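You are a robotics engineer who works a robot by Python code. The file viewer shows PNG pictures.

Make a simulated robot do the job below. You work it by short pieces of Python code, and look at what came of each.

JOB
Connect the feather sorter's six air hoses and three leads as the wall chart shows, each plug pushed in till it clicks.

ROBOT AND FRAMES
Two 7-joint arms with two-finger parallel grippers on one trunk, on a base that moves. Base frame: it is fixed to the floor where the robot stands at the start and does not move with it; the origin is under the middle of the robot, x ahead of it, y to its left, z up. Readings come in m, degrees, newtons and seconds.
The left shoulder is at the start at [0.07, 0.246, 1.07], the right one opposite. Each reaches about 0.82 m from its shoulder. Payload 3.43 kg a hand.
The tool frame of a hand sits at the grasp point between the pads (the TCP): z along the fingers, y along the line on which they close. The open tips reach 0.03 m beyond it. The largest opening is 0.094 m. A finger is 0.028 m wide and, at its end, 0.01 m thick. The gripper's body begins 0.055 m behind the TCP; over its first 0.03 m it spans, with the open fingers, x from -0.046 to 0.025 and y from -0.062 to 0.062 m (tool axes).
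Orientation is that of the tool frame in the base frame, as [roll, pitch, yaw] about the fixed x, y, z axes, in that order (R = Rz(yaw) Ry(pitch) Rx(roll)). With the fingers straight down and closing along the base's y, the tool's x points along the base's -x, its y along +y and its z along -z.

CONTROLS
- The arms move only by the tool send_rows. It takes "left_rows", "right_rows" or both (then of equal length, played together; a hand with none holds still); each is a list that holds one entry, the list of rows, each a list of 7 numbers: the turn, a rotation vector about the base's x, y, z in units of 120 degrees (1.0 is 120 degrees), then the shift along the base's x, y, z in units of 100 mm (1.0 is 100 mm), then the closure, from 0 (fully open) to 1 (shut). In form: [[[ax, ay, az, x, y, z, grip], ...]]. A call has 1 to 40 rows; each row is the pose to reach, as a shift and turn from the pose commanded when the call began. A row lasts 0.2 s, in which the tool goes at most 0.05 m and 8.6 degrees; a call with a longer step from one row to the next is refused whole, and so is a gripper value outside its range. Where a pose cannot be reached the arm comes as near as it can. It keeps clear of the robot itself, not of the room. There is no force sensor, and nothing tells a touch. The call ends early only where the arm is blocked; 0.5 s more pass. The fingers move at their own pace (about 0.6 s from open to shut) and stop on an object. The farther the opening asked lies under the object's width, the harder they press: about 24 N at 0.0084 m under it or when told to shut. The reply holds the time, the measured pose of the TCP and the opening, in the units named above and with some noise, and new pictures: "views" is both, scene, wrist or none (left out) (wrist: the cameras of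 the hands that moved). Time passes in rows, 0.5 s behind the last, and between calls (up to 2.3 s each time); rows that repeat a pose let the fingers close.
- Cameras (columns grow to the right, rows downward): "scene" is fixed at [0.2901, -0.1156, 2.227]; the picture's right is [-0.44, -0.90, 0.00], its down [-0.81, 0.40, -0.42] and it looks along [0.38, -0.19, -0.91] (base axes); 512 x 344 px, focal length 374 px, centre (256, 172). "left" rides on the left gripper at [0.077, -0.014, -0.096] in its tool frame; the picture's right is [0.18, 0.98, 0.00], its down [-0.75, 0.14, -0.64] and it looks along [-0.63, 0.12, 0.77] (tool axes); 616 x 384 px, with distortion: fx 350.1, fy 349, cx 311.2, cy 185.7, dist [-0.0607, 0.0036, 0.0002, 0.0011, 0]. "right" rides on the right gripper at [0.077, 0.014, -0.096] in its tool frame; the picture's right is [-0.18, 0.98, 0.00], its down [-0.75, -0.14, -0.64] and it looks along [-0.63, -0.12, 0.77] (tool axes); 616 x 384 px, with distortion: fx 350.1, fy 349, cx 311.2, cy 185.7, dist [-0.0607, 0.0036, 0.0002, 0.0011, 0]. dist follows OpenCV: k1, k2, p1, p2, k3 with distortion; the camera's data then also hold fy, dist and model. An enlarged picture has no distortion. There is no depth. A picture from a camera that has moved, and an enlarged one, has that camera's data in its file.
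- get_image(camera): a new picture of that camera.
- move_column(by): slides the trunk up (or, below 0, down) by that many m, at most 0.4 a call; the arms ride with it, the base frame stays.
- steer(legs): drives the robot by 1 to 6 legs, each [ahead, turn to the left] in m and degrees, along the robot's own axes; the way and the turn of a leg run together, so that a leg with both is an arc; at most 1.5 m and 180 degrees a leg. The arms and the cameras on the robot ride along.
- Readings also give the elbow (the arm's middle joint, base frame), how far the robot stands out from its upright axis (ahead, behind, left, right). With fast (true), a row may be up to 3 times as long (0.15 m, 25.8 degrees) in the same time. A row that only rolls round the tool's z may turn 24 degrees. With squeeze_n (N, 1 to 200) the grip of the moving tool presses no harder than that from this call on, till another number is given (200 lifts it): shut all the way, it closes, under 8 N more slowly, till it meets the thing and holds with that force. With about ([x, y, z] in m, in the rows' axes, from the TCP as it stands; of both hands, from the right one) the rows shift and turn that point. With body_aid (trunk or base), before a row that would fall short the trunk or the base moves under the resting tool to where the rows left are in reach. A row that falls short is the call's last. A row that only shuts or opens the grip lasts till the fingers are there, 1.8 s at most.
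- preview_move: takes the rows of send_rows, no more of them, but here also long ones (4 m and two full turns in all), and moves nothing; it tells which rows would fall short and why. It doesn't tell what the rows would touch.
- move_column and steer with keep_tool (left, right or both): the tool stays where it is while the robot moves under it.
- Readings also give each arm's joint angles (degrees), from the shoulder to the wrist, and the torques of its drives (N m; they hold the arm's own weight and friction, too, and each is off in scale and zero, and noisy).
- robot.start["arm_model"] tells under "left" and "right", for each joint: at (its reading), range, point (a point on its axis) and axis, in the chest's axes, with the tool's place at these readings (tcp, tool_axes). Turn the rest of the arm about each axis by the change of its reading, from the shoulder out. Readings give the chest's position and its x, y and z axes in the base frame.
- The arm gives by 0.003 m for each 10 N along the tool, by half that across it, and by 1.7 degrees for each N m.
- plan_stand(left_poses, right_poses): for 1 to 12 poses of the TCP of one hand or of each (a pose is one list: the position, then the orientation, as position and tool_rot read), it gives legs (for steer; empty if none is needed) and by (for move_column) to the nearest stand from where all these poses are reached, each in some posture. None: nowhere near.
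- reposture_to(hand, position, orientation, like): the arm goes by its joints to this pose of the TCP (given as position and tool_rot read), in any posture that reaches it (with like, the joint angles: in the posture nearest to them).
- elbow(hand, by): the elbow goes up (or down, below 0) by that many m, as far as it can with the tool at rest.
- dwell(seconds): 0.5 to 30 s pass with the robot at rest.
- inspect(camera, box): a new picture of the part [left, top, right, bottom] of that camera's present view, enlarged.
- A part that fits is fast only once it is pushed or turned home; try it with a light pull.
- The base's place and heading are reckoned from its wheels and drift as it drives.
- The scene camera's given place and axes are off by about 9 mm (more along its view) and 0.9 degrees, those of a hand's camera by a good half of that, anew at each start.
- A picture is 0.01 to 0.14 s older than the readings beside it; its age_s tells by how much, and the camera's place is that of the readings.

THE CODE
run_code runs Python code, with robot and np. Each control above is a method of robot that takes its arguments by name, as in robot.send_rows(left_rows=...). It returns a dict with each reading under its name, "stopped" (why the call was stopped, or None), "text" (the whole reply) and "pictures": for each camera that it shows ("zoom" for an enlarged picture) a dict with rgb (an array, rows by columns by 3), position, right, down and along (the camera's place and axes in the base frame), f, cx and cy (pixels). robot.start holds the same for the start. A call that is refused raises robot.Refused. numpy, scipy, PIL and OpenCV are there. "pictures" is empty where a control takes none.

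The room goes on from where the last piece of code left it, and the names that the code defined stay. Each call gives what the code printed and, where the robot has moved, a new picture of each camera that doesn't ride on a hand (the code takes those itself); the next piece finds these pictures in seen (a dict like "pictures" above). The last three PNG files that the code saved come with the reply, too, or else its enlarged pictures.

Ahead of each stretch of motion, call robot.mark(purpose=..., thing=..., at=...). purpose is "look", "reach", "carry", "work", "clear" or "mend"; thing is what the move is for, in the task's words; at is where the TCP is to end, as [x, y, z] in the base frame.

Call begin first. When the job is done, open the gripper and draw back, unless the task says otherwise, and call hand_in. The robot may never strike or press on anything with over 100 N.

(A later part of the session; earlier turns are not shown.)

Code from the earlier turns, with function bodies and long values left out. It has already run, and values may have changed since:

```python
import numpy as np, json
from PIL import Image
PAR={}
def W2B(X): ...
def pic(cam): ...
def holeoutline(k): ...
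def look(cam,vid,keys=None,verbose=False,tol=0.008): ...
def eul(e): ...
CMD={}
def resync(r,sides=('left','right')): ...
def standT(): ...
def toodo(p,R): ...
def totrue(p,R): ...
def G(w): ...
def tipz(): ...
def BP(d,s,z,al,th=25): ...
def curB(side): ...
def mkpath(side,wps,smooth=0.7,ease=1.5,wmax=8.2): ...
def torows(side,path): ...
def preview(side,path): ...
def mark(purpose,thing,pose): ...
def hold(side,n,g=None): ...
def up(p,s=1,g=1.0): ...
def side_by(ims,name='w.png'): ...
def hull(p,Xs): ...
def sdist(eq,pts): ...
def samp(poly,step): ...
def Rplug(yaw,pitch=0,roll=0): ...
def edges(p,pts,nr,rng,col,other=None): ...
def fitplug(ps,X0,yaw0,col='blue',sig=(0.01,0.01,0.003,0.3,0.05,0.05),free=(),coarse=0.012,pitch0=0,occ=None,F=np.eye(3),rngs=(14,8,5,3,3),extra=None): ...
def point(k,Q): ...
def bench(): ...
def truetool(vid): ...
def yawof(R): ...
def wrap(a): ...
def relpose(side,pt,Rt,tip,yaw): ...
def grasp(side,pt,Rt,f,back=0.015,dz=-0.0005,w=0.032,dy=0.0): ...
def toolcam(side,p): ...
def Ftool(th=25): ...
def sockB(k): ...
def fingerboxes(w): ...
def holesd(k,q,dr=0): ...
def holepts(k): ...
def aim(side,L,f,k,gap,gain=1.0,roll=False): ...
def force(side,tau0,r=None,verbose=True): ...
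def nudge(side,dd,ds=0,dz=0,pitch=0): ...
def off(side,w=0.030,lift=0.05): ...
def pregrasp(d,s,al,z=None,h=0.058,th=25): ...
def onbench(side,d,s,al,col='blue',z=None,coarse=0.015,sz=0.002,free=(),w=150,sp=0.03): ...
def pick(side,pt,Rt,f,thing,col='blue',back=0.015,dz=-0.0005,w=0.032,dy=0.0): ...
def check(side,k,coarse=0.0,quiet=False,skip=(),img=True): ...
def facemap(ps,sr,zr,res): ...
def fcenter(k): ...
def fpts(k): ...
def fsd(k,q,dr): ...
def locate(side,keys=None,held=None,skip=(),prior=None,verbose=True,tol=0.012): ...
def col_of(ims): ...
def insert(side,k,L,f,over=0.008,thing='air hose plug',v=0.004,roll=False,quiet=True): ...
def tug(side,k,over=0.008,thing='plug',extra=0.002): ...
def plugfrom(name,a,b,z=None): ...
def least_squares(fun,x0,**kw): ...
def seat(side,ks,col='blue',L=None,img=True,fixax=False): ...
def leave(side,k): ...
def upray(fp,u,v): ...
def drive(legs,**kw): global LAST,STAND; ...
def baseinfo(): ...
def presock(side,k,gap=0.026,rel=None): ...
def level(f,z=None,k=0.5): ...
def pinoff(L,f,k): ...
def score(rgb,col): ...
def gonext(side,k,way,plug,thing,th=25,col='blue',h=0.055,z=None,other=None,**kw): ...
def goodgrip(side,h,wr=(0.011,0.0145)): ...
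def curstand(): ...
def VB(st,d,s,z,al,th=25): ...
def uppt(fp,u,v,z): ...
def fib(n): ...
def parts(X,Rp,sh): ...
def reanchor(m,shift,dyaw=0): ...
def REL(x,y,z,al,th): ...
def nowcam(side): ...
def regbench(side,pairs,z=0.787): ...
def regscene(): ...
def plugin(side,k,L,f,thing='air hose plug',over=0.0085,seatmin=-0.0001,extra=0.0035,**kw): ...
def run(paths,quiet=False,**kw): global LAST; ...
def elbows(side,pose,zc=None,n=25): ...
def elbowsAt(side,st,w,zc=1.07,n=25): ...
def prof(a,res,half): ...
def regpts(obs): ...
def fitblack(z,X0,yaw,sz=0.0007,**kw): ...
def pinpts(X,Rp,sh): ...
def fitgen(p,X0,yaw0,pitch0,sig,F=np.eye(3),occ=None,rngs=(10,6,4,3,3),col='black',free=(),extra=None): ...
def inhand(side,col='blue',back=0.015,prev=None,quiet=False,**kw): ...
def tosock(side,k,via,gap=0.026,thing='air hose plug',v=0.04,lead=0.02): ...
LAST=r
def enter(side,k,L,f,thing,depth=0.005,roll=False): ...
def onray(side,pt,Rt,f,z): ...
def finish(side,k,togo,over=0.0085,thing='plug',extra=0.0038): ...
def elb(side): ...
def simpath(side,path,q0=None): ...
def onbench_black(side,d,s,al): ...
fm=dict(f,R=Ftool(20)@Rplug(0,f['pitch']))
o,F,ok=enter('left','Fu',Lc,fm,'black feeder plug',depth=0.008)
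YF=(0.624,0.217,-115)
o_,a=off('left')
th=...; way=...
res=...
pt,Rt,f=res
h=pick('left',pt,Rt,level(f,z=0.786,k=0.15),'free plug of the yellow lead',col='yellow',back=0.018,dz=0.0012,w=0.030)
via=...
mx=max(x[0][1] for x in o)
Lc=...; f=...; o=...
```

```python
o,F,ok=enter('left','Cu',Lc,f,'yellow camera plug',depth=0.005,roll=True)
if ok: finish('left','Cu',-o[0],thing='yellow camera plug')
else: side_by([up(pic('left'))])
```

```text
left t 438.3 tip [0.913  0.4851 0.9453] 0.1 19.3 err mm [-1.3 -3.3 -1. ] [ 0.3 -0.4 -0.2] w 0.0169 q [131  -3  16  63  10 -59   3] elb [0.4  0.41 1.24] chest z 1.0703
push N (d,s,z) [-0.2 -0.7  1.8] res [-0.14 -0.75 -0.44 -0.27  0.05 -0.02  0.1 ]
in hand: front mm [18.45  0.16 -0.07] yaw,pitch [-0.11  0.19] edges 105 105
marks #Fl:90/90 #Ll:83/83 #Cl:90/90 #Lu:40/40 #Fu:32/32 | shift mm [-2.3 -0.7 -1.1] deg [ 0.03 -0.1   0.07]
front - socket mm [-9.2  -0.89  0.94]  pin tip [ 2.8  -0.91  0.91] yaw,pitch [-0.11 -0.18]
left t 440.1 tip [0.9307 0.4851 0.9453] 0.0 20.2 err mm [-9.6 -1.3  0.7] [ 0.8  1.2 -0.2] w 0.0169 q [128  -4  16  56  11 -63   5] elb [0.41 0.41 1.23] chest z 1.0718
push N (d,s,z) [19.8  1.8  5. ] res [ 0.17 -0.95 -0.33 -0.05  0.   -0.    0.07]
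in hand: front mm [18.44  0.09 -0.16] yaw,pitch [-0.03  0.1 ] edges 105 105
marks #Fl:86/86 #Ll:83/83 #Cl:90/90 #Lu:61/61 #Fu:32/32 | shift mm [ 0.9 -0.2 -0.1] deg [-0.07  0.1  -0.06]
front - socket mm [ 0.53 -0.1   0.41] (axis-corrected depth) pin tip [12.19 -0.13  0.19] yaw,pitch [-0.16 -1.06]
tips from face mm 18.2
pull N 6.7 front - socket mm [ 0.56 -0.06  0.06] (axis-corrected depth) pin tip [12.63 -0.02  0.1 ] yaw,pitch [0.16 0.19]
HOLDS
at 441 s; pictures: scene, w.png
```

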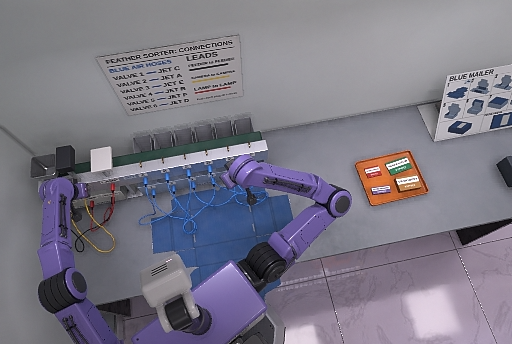

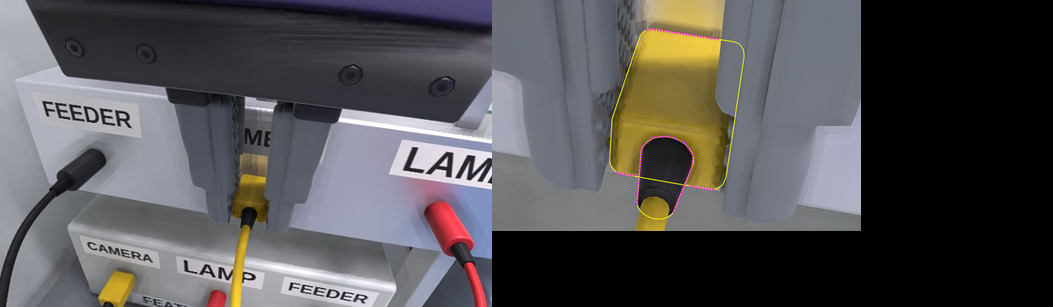

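```python
o_,a=off('left',w=0.034)
print(len(o_), a)
```

```text
1 (array([0.8604, 0.2735, 1.0195]), array([[-0.9187,  0.2328,  0.319 ],
       [ 0.2165,  0.9725, -0.0864],
       [-0.3303, -0.0104, -0.9438]]))
at 441 s; pictures: none, as the robot has not moved
```

```python
print(curB('left'),curB('right'), elb('left'), elb('right'))
save=[x.copy() if hasattr(x,'copy') else x for x in CMD['left']]
for tgt in [BP(0.76,0.42,1.03,10,25), BP(0.78,0.40,1.08,10,25), BP(0.76,0.36,1.08,5,25)]:
    CMD['left'][2]=G(0.034)
    pth=mkpath('left',[(a,G(0.034),0.025),(tgt,G(0.06),0.04)])
    CMD['left'][2]=save[2]
    S=simpath('left',pth)
    print(len(pth), [tuple(np.round(s[0],3)) for s in S[::2]], max(s[2] for s in S) if np.isscalar(S[0][2]) else '')
    preview('left',pth)
p=pic('scene'); q=pic('left')
side_by([up(p,2),up(q,1.5)]) if False else None
from PIL import Image
Image.fromarray(p['rgb']).resize((1024,688),Image.LANCZOS).save('s.png'); Image.fromarray(q['rgb']).resize((1232,768),Image.LANCZOS).save('l.png')
```

```text
(array([0.9184, 0.4851, 0.9453]), np.float64(0.1), np.float64(19.3)) (array([ 0.8171, -0.0467,  1.08  ]), np.float64(26.7), np.float64(25.0)) [0.5271 0.4237 1.2348] [ 0.665  -0.3541  1.0874]
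8 [(np.float64(0.523), np.float64(0.425), np.float64(1.239)), (np.float64(0.494), np.float64(0.421), np.float64(1.274)), (np.float64(0.437), np.float64(0.396), np.float64(1.323)), (np.float64(0.374), np.float64(0.37), np.float64(1.352))] 0.00617229258329983
8 rows: every row is in reach
8 [(np.float64(0.523), np.float64(0.425), np.float64(1.24)), (np.float64(0.492), np.float64(0.42), np.float64(1.276)), (np.float64(0.437), np.float64(0.388), np.float64(1.324)), (np.float64(0.375), np.float64(0.365), np.float64(1.352))] 0.002570485901687424
8 rows: every row is in reach
9 [(np.float64(0.523), np.float64(0.425), np.float64(1.24)), (np.float64(0.493), np.float64(0.42), np.float64(1.275)), (np.float64(0.441), np.float64(0.392), np.float64(1.321)), (np.float64(0.382), np.float64(0.356), np.float64(1.351)), (np.float64(0.346), np.float64(0.415), np.float64(1.349))] 0.0013214850414252723
9 rows: every row is in reach
at 441 s; pictures: scene, s.png, l.png
```

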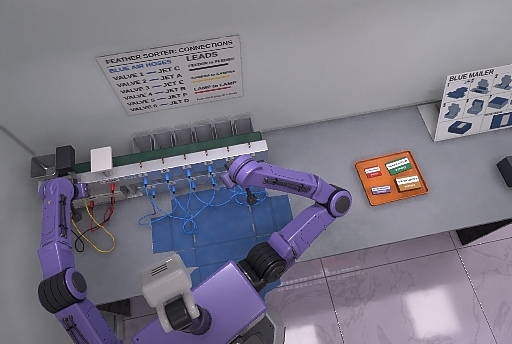

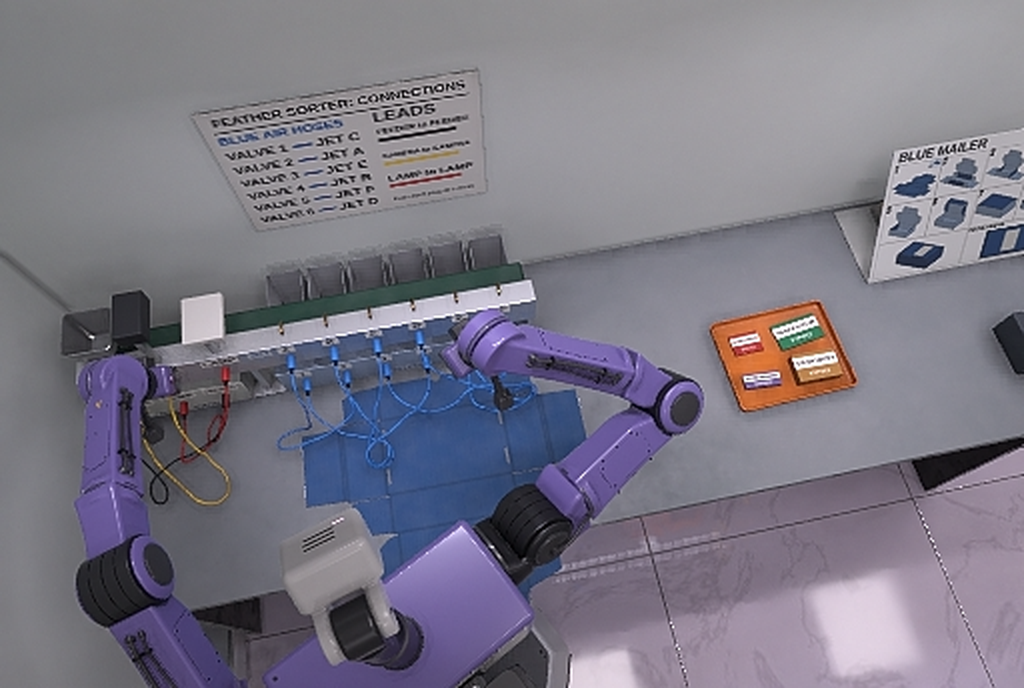

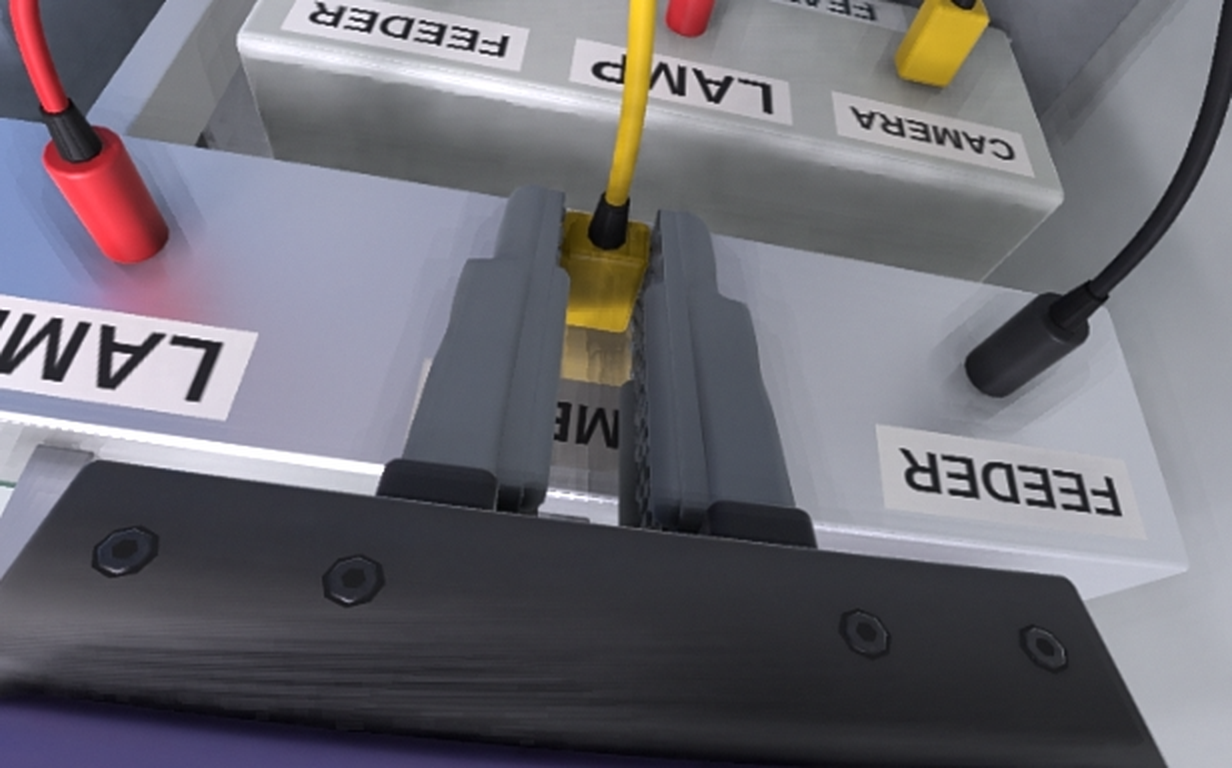

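```python
tgt=BP(0.79,0.42,1.08,10,25)
o_,a=off('left',w=0.034)
mark('clear','plug in the upper CAMERA socket',tgt)
run({'left':o_},quiet=True)
pth=mkpath('left',[(a,G(0.034),0.025),(tgt,0.0,0.04)])
preview('left',pth)
pr=[(CMD['right'][0],CMD['right'][1],CMD['right'][2]*(1-(i+1)/len(pth))) for i in range(len(pth))]
r=run({'left':pth,'right':pr})
print(curB('left'),curB('right'),elb('left'),r['stopped'],r['left_grip_width'],r['right_grip_width'])
q=pic('left');w=pic('right')
Image.fromarray(q['rgb']).resize((1232,768),Image.LANCZOS).save('l.png');Image.fromarray(w['rgb']).resize((1232,768),Image.LANCZOS).save('r.png')
```

```text
8 rows: every row is in reach
left t 444.3 tip [0.79 0.42 1.08] 10.0 25.0 err mm [-0.9 -3.3 -0.3] [ 0.5 -0.1 -0.2] w 0.094 q [170   2  22  99   5 -56  22] elb [0.25 0.36 1.35] chest z 1.0697
right t 444.3 tip [ 0.8171 -0.0467  1.08  ] 26.7 25.0 err mm [1.6 1.8 3.3] [0.1 0.  0.4] w 0.0939 q [ 158   91   68  134  -25 -134   94] elb [ 0.57 -0.36  1.09] chest z 1.0697
(array([0.79, 0.42, 1.08]), np.float64(10.0), np.float64(25.0)) (array([ 0.8171, -0.0467,  1.08  ]), np.float64(26.7), np.float64(25.0)) [0.37   0.3747 1.3486] None 0.094 0.0939
at 444 s; pictures: scene, l.png, r.png
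```

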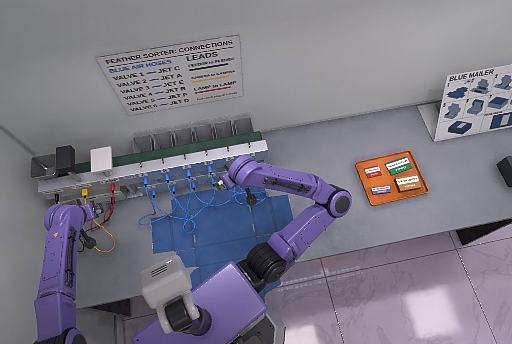

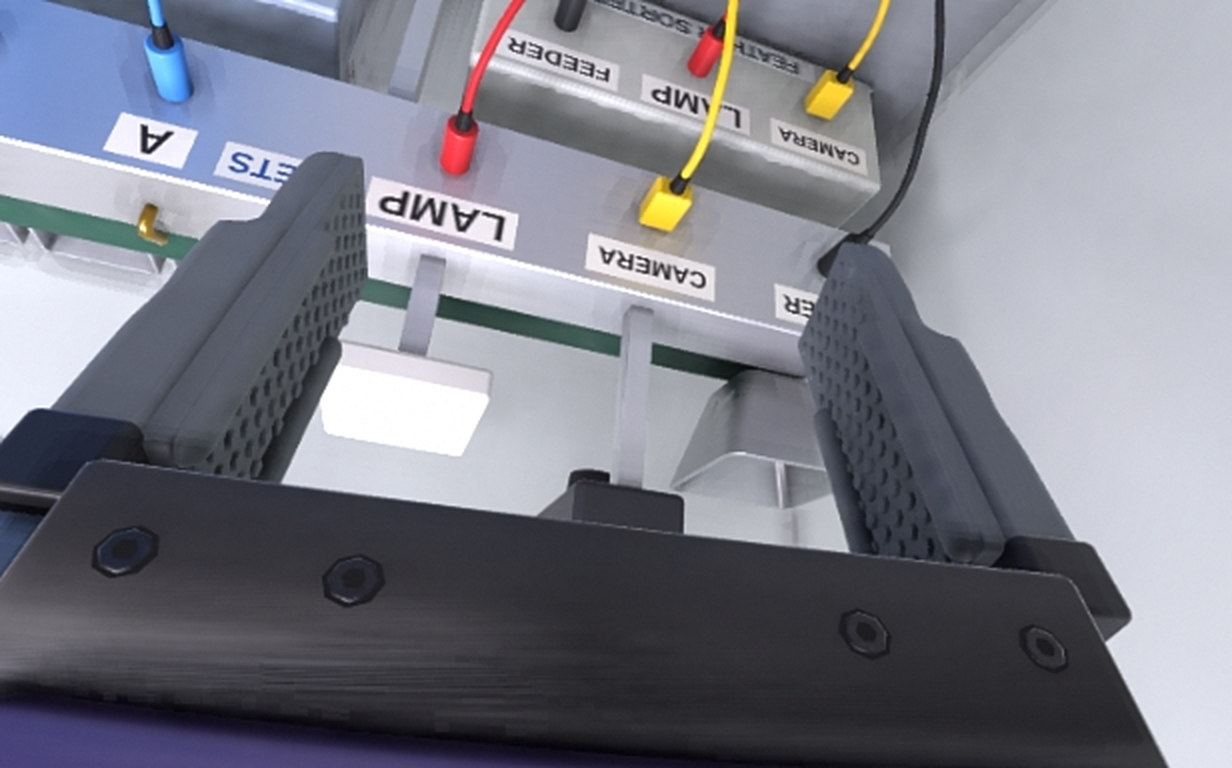

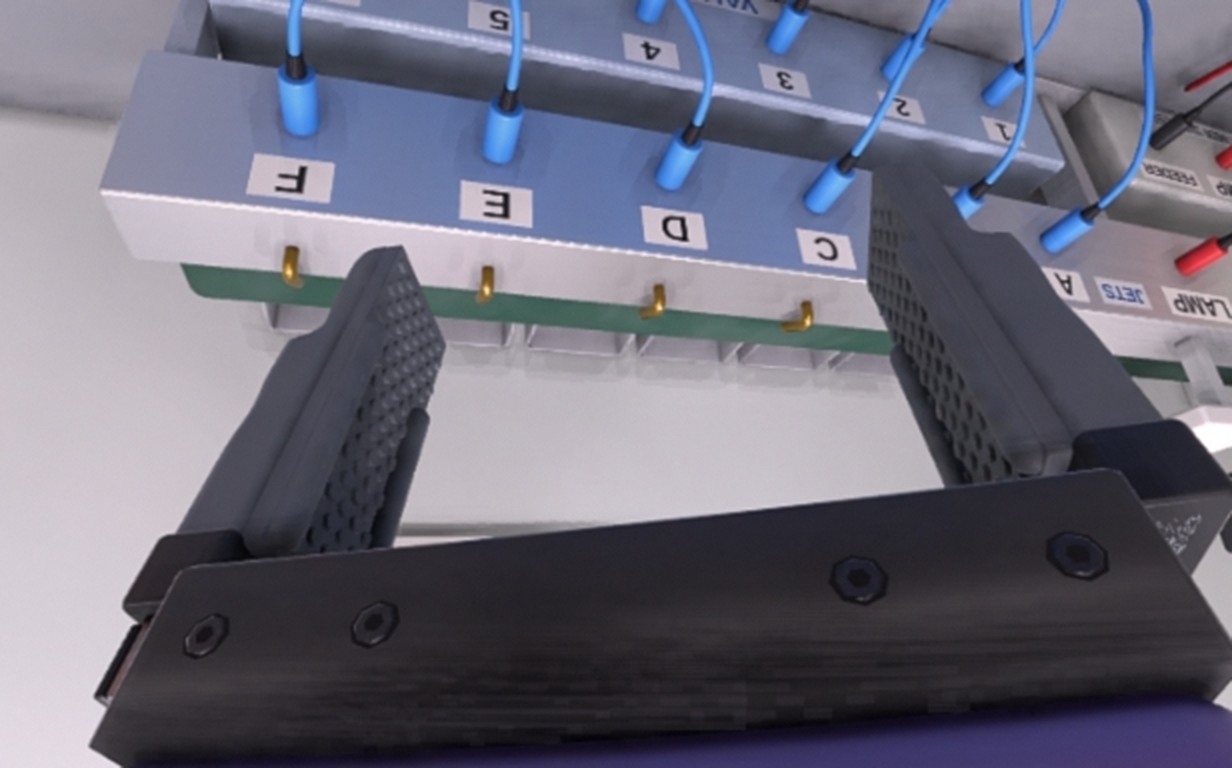

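```python
print([k for k in PAR if not k.startswith('st_')][:60])
try:
    s1=seat('left',['Cu','Cl'],'yellow',img=False)
    s2=seat('left',['Lu','Ll'],'red',img=False)
except Exception as e: print('err',e)
z1=robot.inspect(camera='scene',box=[130,150,290,257])['pictures']['zoom']
z2=robot.inspect(camera='scene',box=[85,28,255,142])['pictures']['zoom']
z3=robot.inspect(camera='scene',box=[20,150,180,257])['pictures']['zoom']
for n_,z in (('a',z1),('b',z2),('c',z3)):
    im=Image.fromarray(z['rgb']); im.resize((im.width*2,im.height*2),Image.LANCZOS).save(n_+'.png')
```

```text
['cam_scene', 'cam_left', 'cam_right', 'fing', 'phi', 'zc', 'p_k1', 'p_k2', 'p_k3', 'p_k4', 'p_k5', 'p_k6', 'p_k7', 'p_k9', 'p_k9b', 'v_L0', 'v_R0', 'v_L1', 'v_R1', 'v_L2', 'org', 'v_L4']
seat Cu [ 0.19 -0.15  0.13] [ 0.21 -0.48] 216 216
seat Cl [-1.13 -0.69  0.91] [1.3  0.67] 258 258
seat Lu [ 2.76 -0.05 -1.96] [-0.14  1.65] 210 210
seat Ll [ 2.53  0.9  -2.7 ] [-0.35  1.97] 204 200
at 444 s; pictures: a.png, b.png, c.png
```

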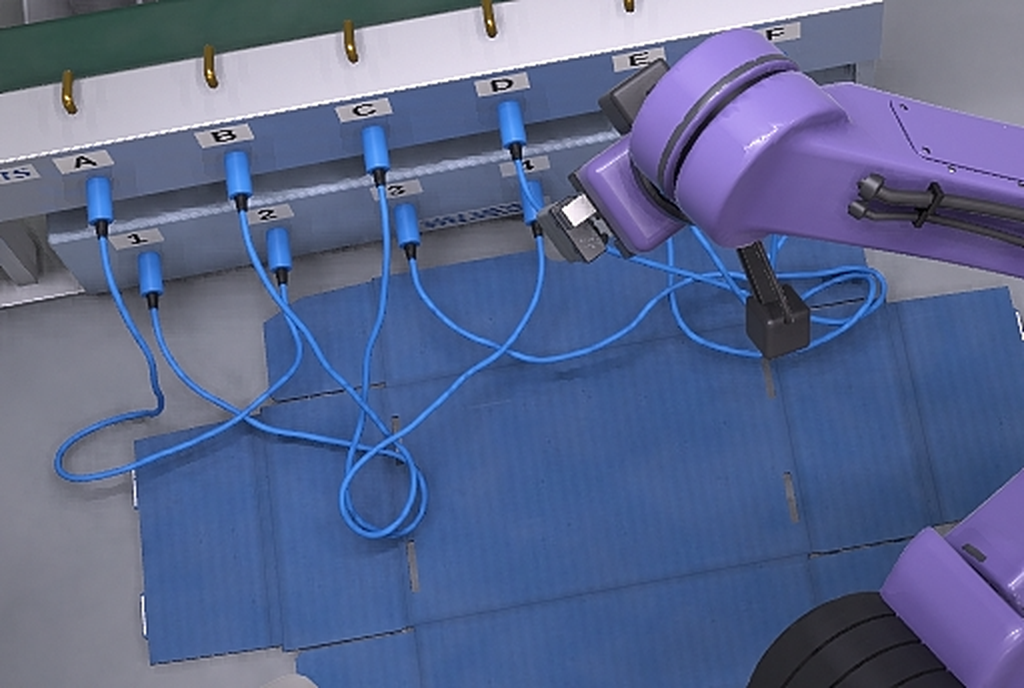

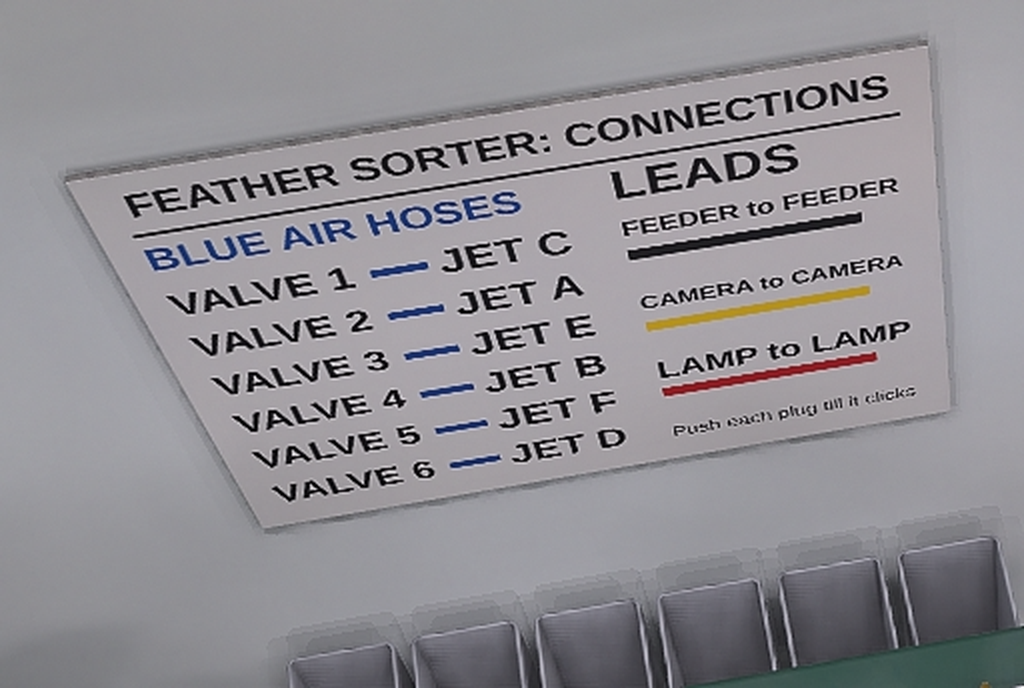

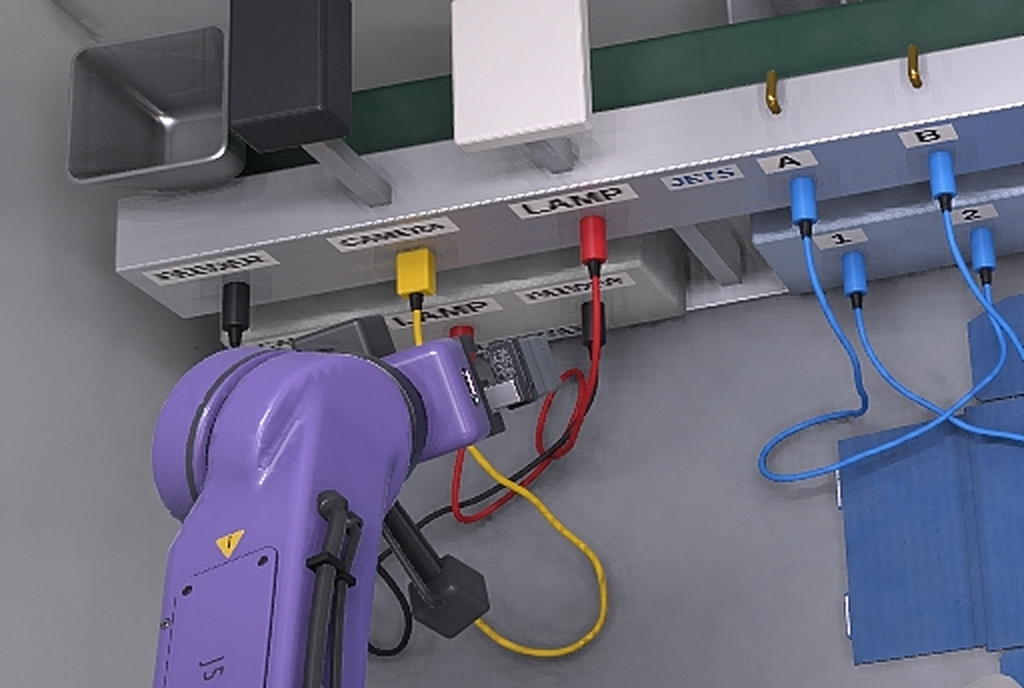

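```python
A0=np.array(LAST['chest axes']).T; h=A0[:,0]*[1,1,0]; h/=np.linalg.norm(h)
robot.mark(purpose='clear',thing='feather sorter',at=[float(x) for x in CMD['right'][0]-0.2*h])
r=drive([[-0.2,0]])
z1=robot.inspect(camera='scene',box=[130,145,290,252])['pictures']['zoom']
z3=robot.inspect(camera='scene',box=[20,150,180,257])['pictures']['zoom']
for n_,z in (('a',z1),('c',z3)):
    im=Image.fromarray(z['rgb']); im.resize((im.width*2,im.height*2),Image.LANCZOS).save(n_+'.png')
q=pic('left');w=pic('right')
Image.fromarray(np.vstack([q['rgb'],w['rgb']])).resize((924,1152),Image.LANCZOS).save('lr.png')
```

```text
base [ 0.17  -0.003  1.07 ] heading 26.8 stands out [0.57, 0.272, 0.309, 0.604]
left [0.6109 0.3321 1.08  ] 10.1 25.0 [-1.  -4.3  0.9]
right [ 0.639  -0.1346  1.08  ] 26.8 25.0 [0.4 0.1 4.2]
at 446 s; pictures: scene, a.png, c.png, lr.png
```

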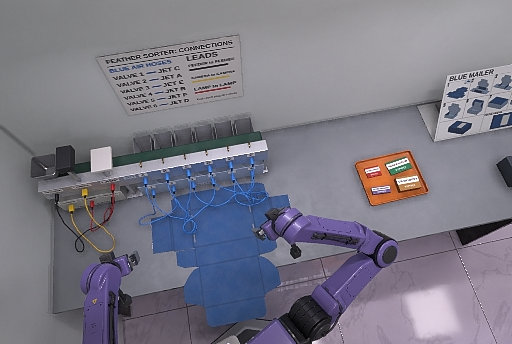

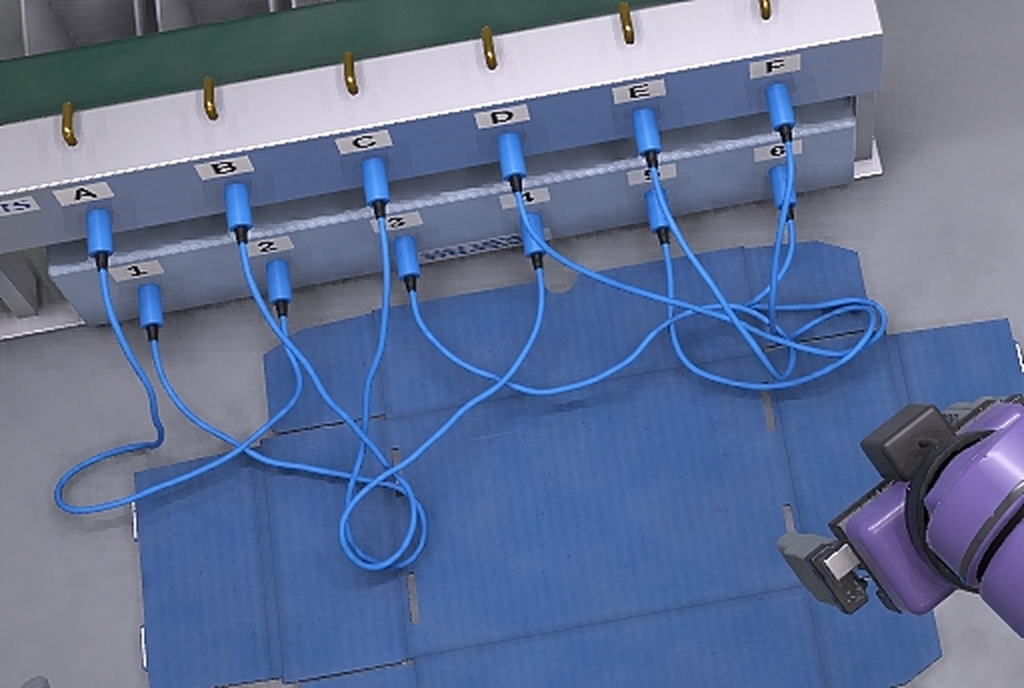

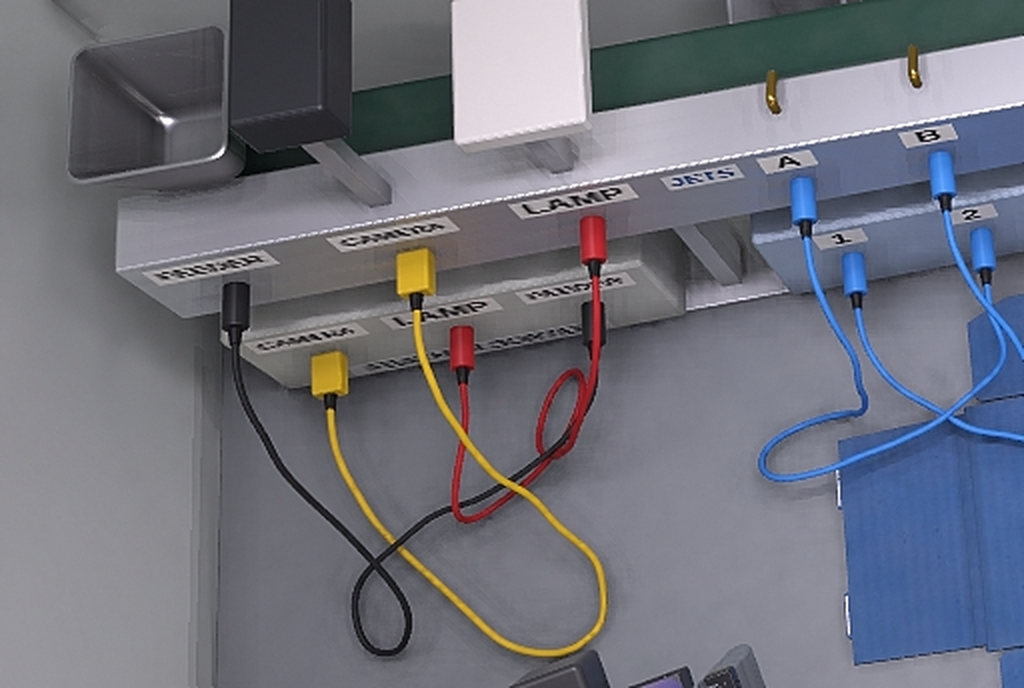

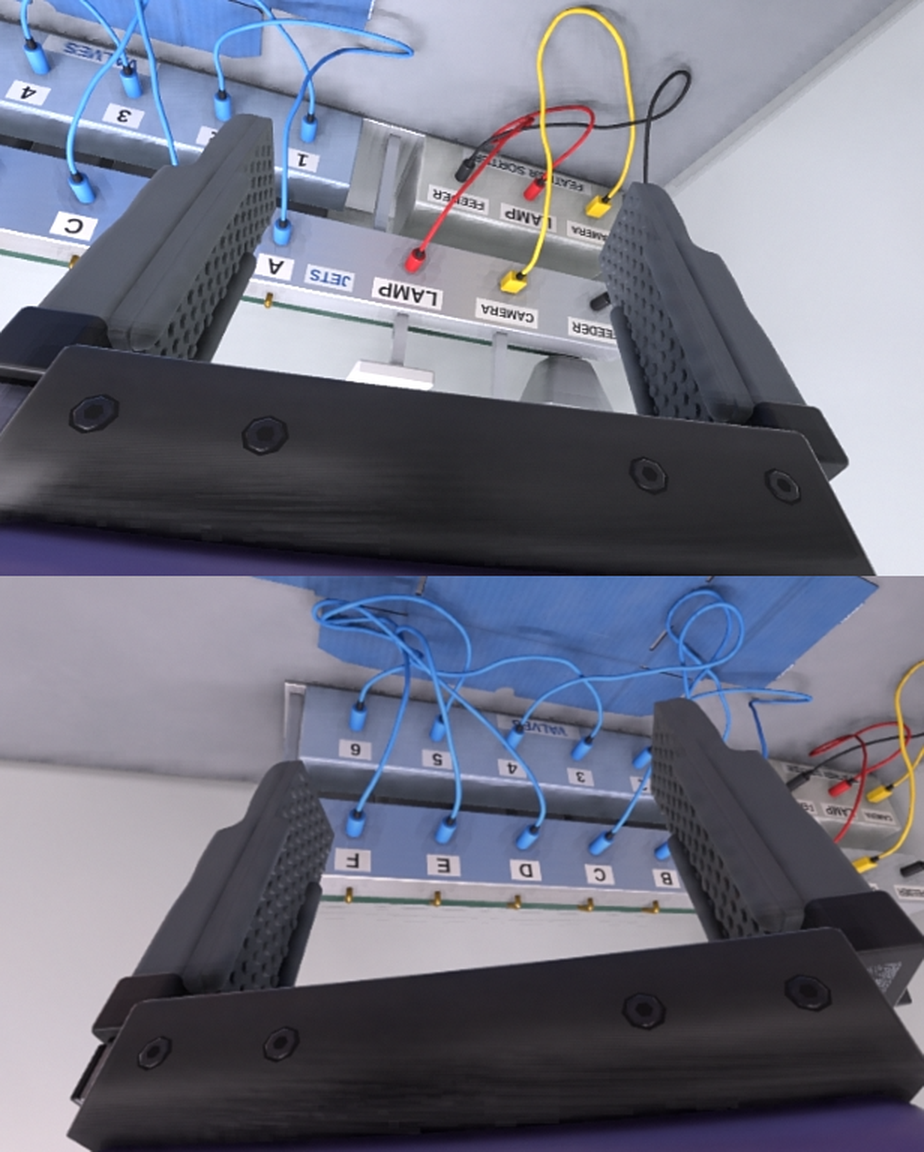

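```python
z1=robot.inspect(camera='scene',box=[205,165,275,212])['pictures']['zoom']
z2=robot.inspect(camera='right',box=[195,0,345,94])['pictures']['zoom']
z3=robot.inspect(camera='scene',box=[145,187,220,237])['pictures']['zoom']
for n_,z in (('a',z1),('b',z2),('c',z3)):
    im=Image.fromarray(z['rgb']); im.resize((im.width*2,im.height*2),Image.LANCZOS).save(n_+'.png')
```

```text
at 446 s; pictures: a.png, b.png, c.png
```

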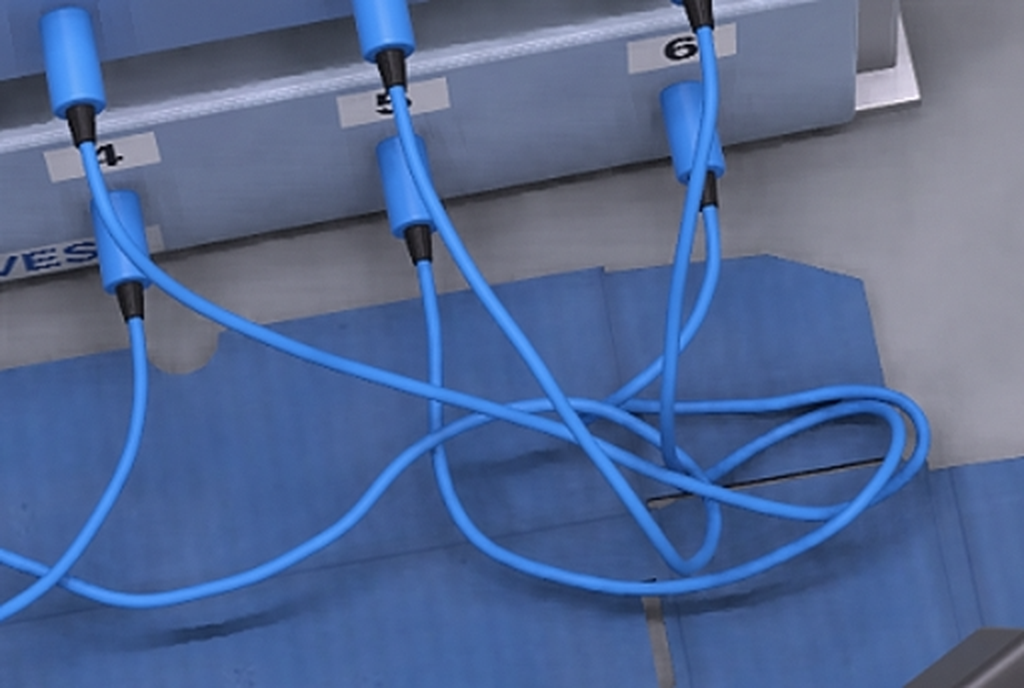

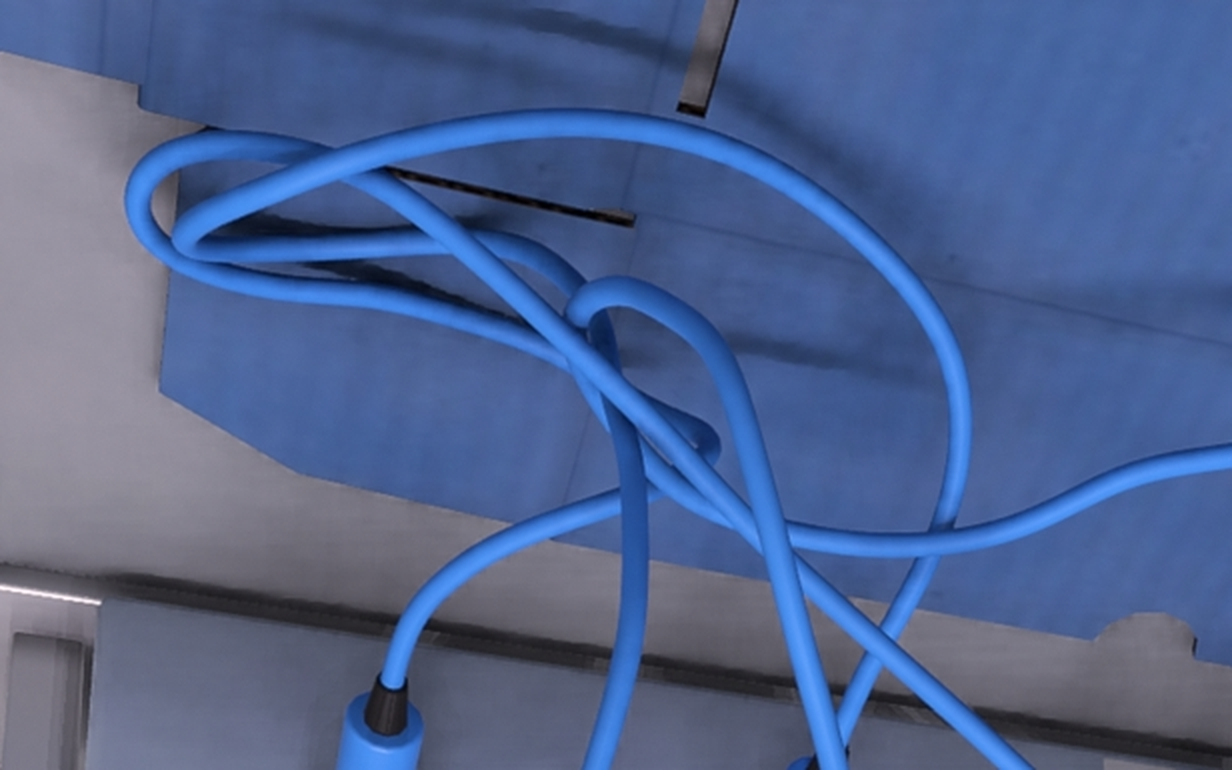

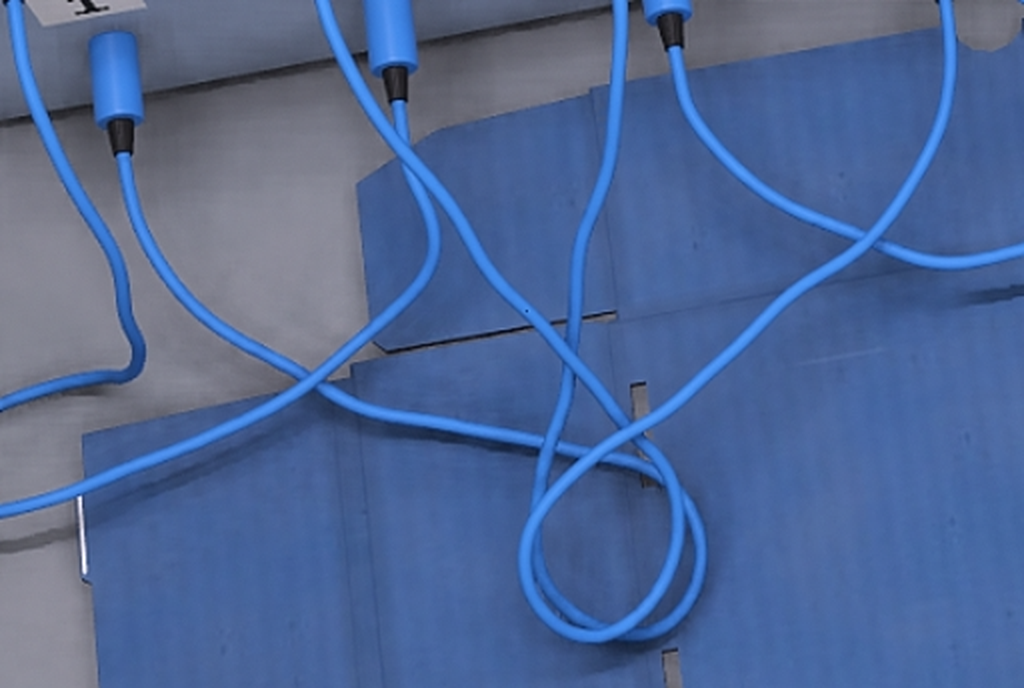

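```python
p=pic('scene'); s0=robot.start['pictures']['scene']['rgb']
Image.fromarray(np.vstack([s0,p['rgb']])).resize((1024,1376),Image.LANCZOS).save('a.png')
ims=[]
for box in ([46,180,96,214],[80,176,130,210],[136,168,186,202],[178,160,228,194],[216,153,266,187]):
    ims.append(robot.inspect(camera='scene',box=box)['pictures']['zoom']['rgb'])
ims.append(np.zeros_like(ims[0]))
h=min(i.shape[0] for i in ims);w_=min(i.shape[1] for i in ims);ims=[i[:h,:w_] for i in ims]
im=Image.fromarray(np.vstack([np.hstack(ims[0:2]),np.hstack(ims[2:4]),np.hstack(ims[4:6])]));im.resize((int(im.width*1.4),int(im.height*1.4)),Image.LANCZOS).save('b.png')
```

```text
at 446 s; pictures: a.png, b.png
```

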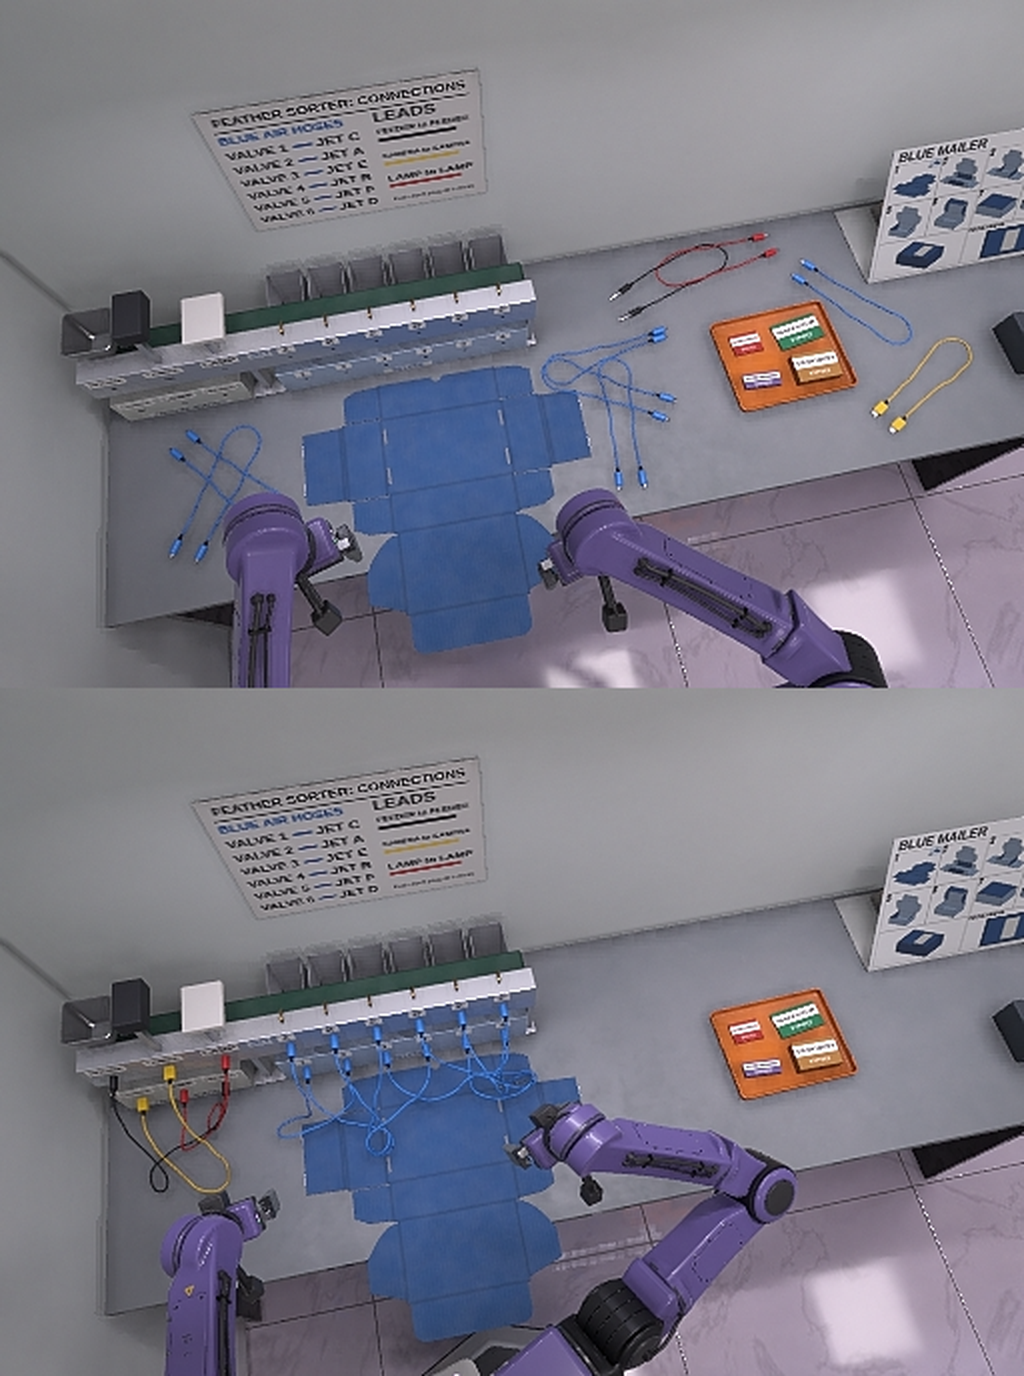

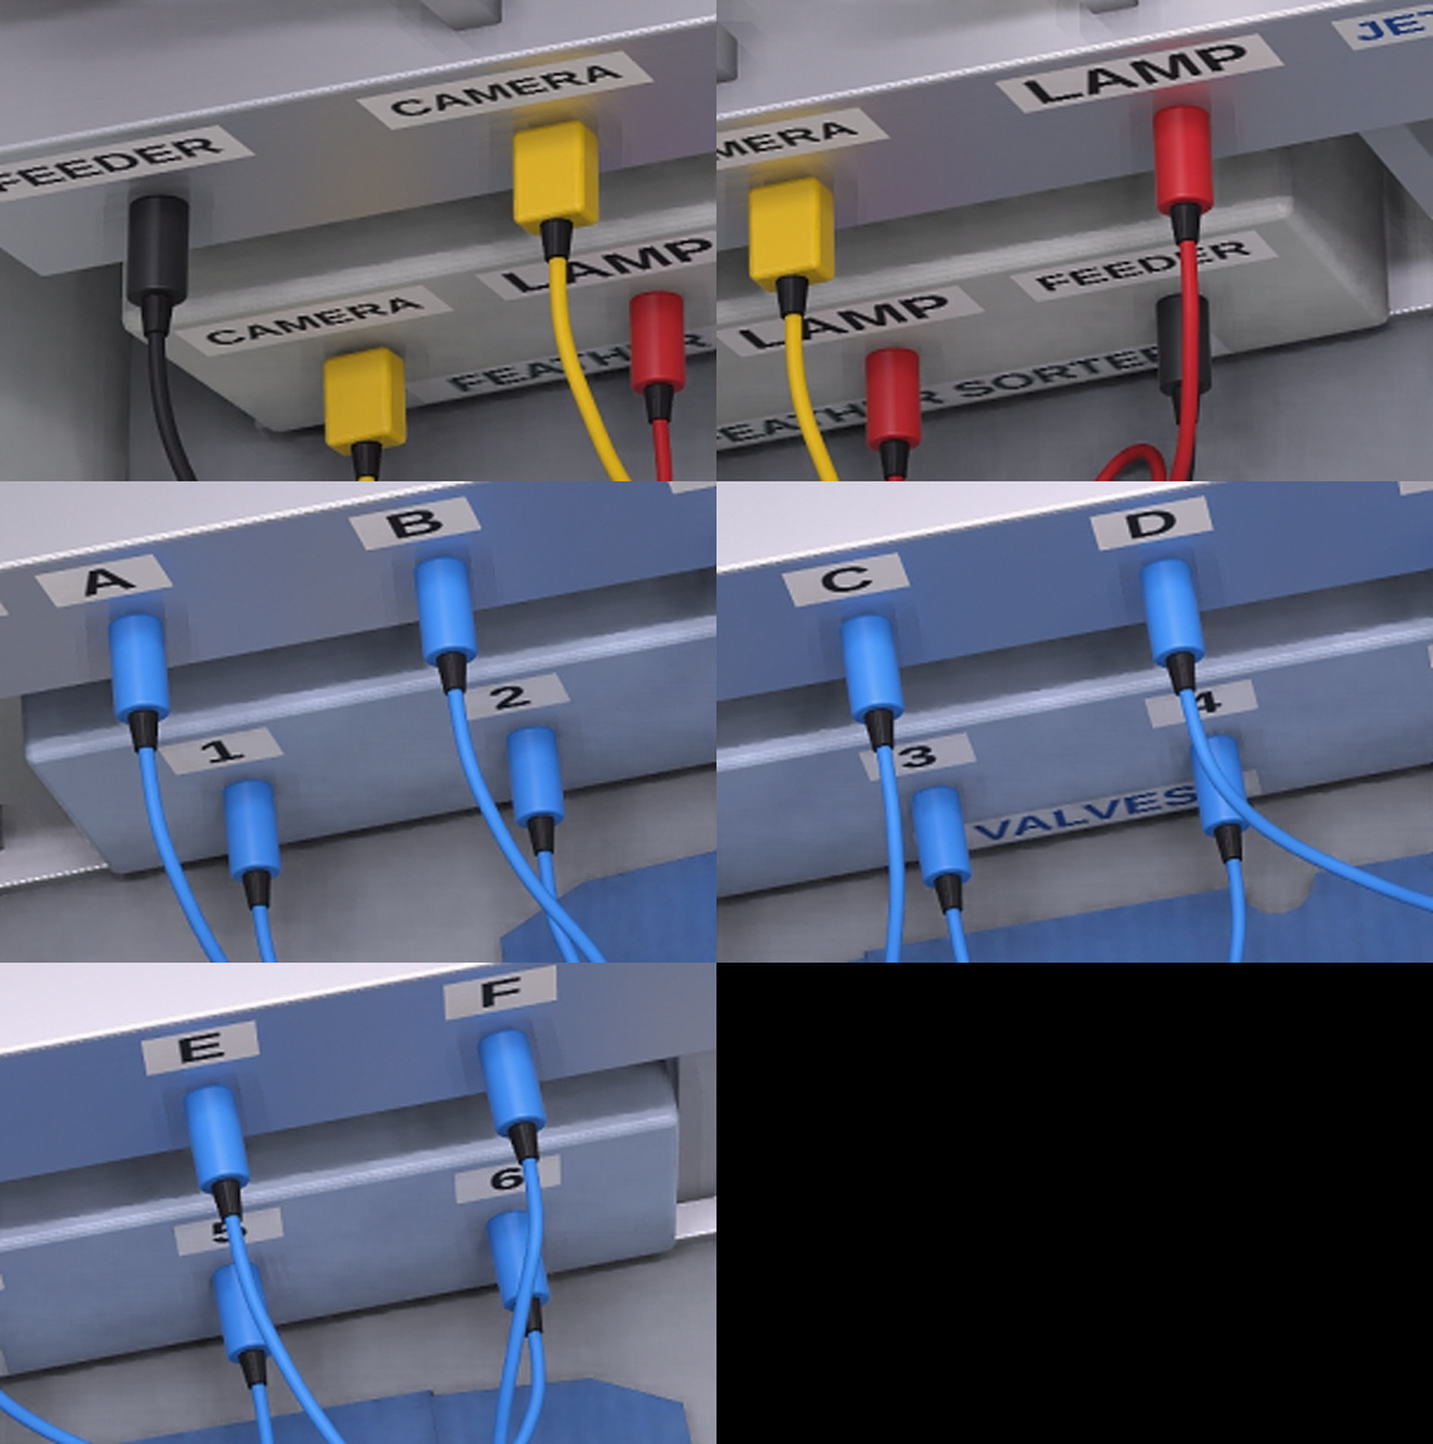

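Request:
hand_in()

```text
Handed in.
```

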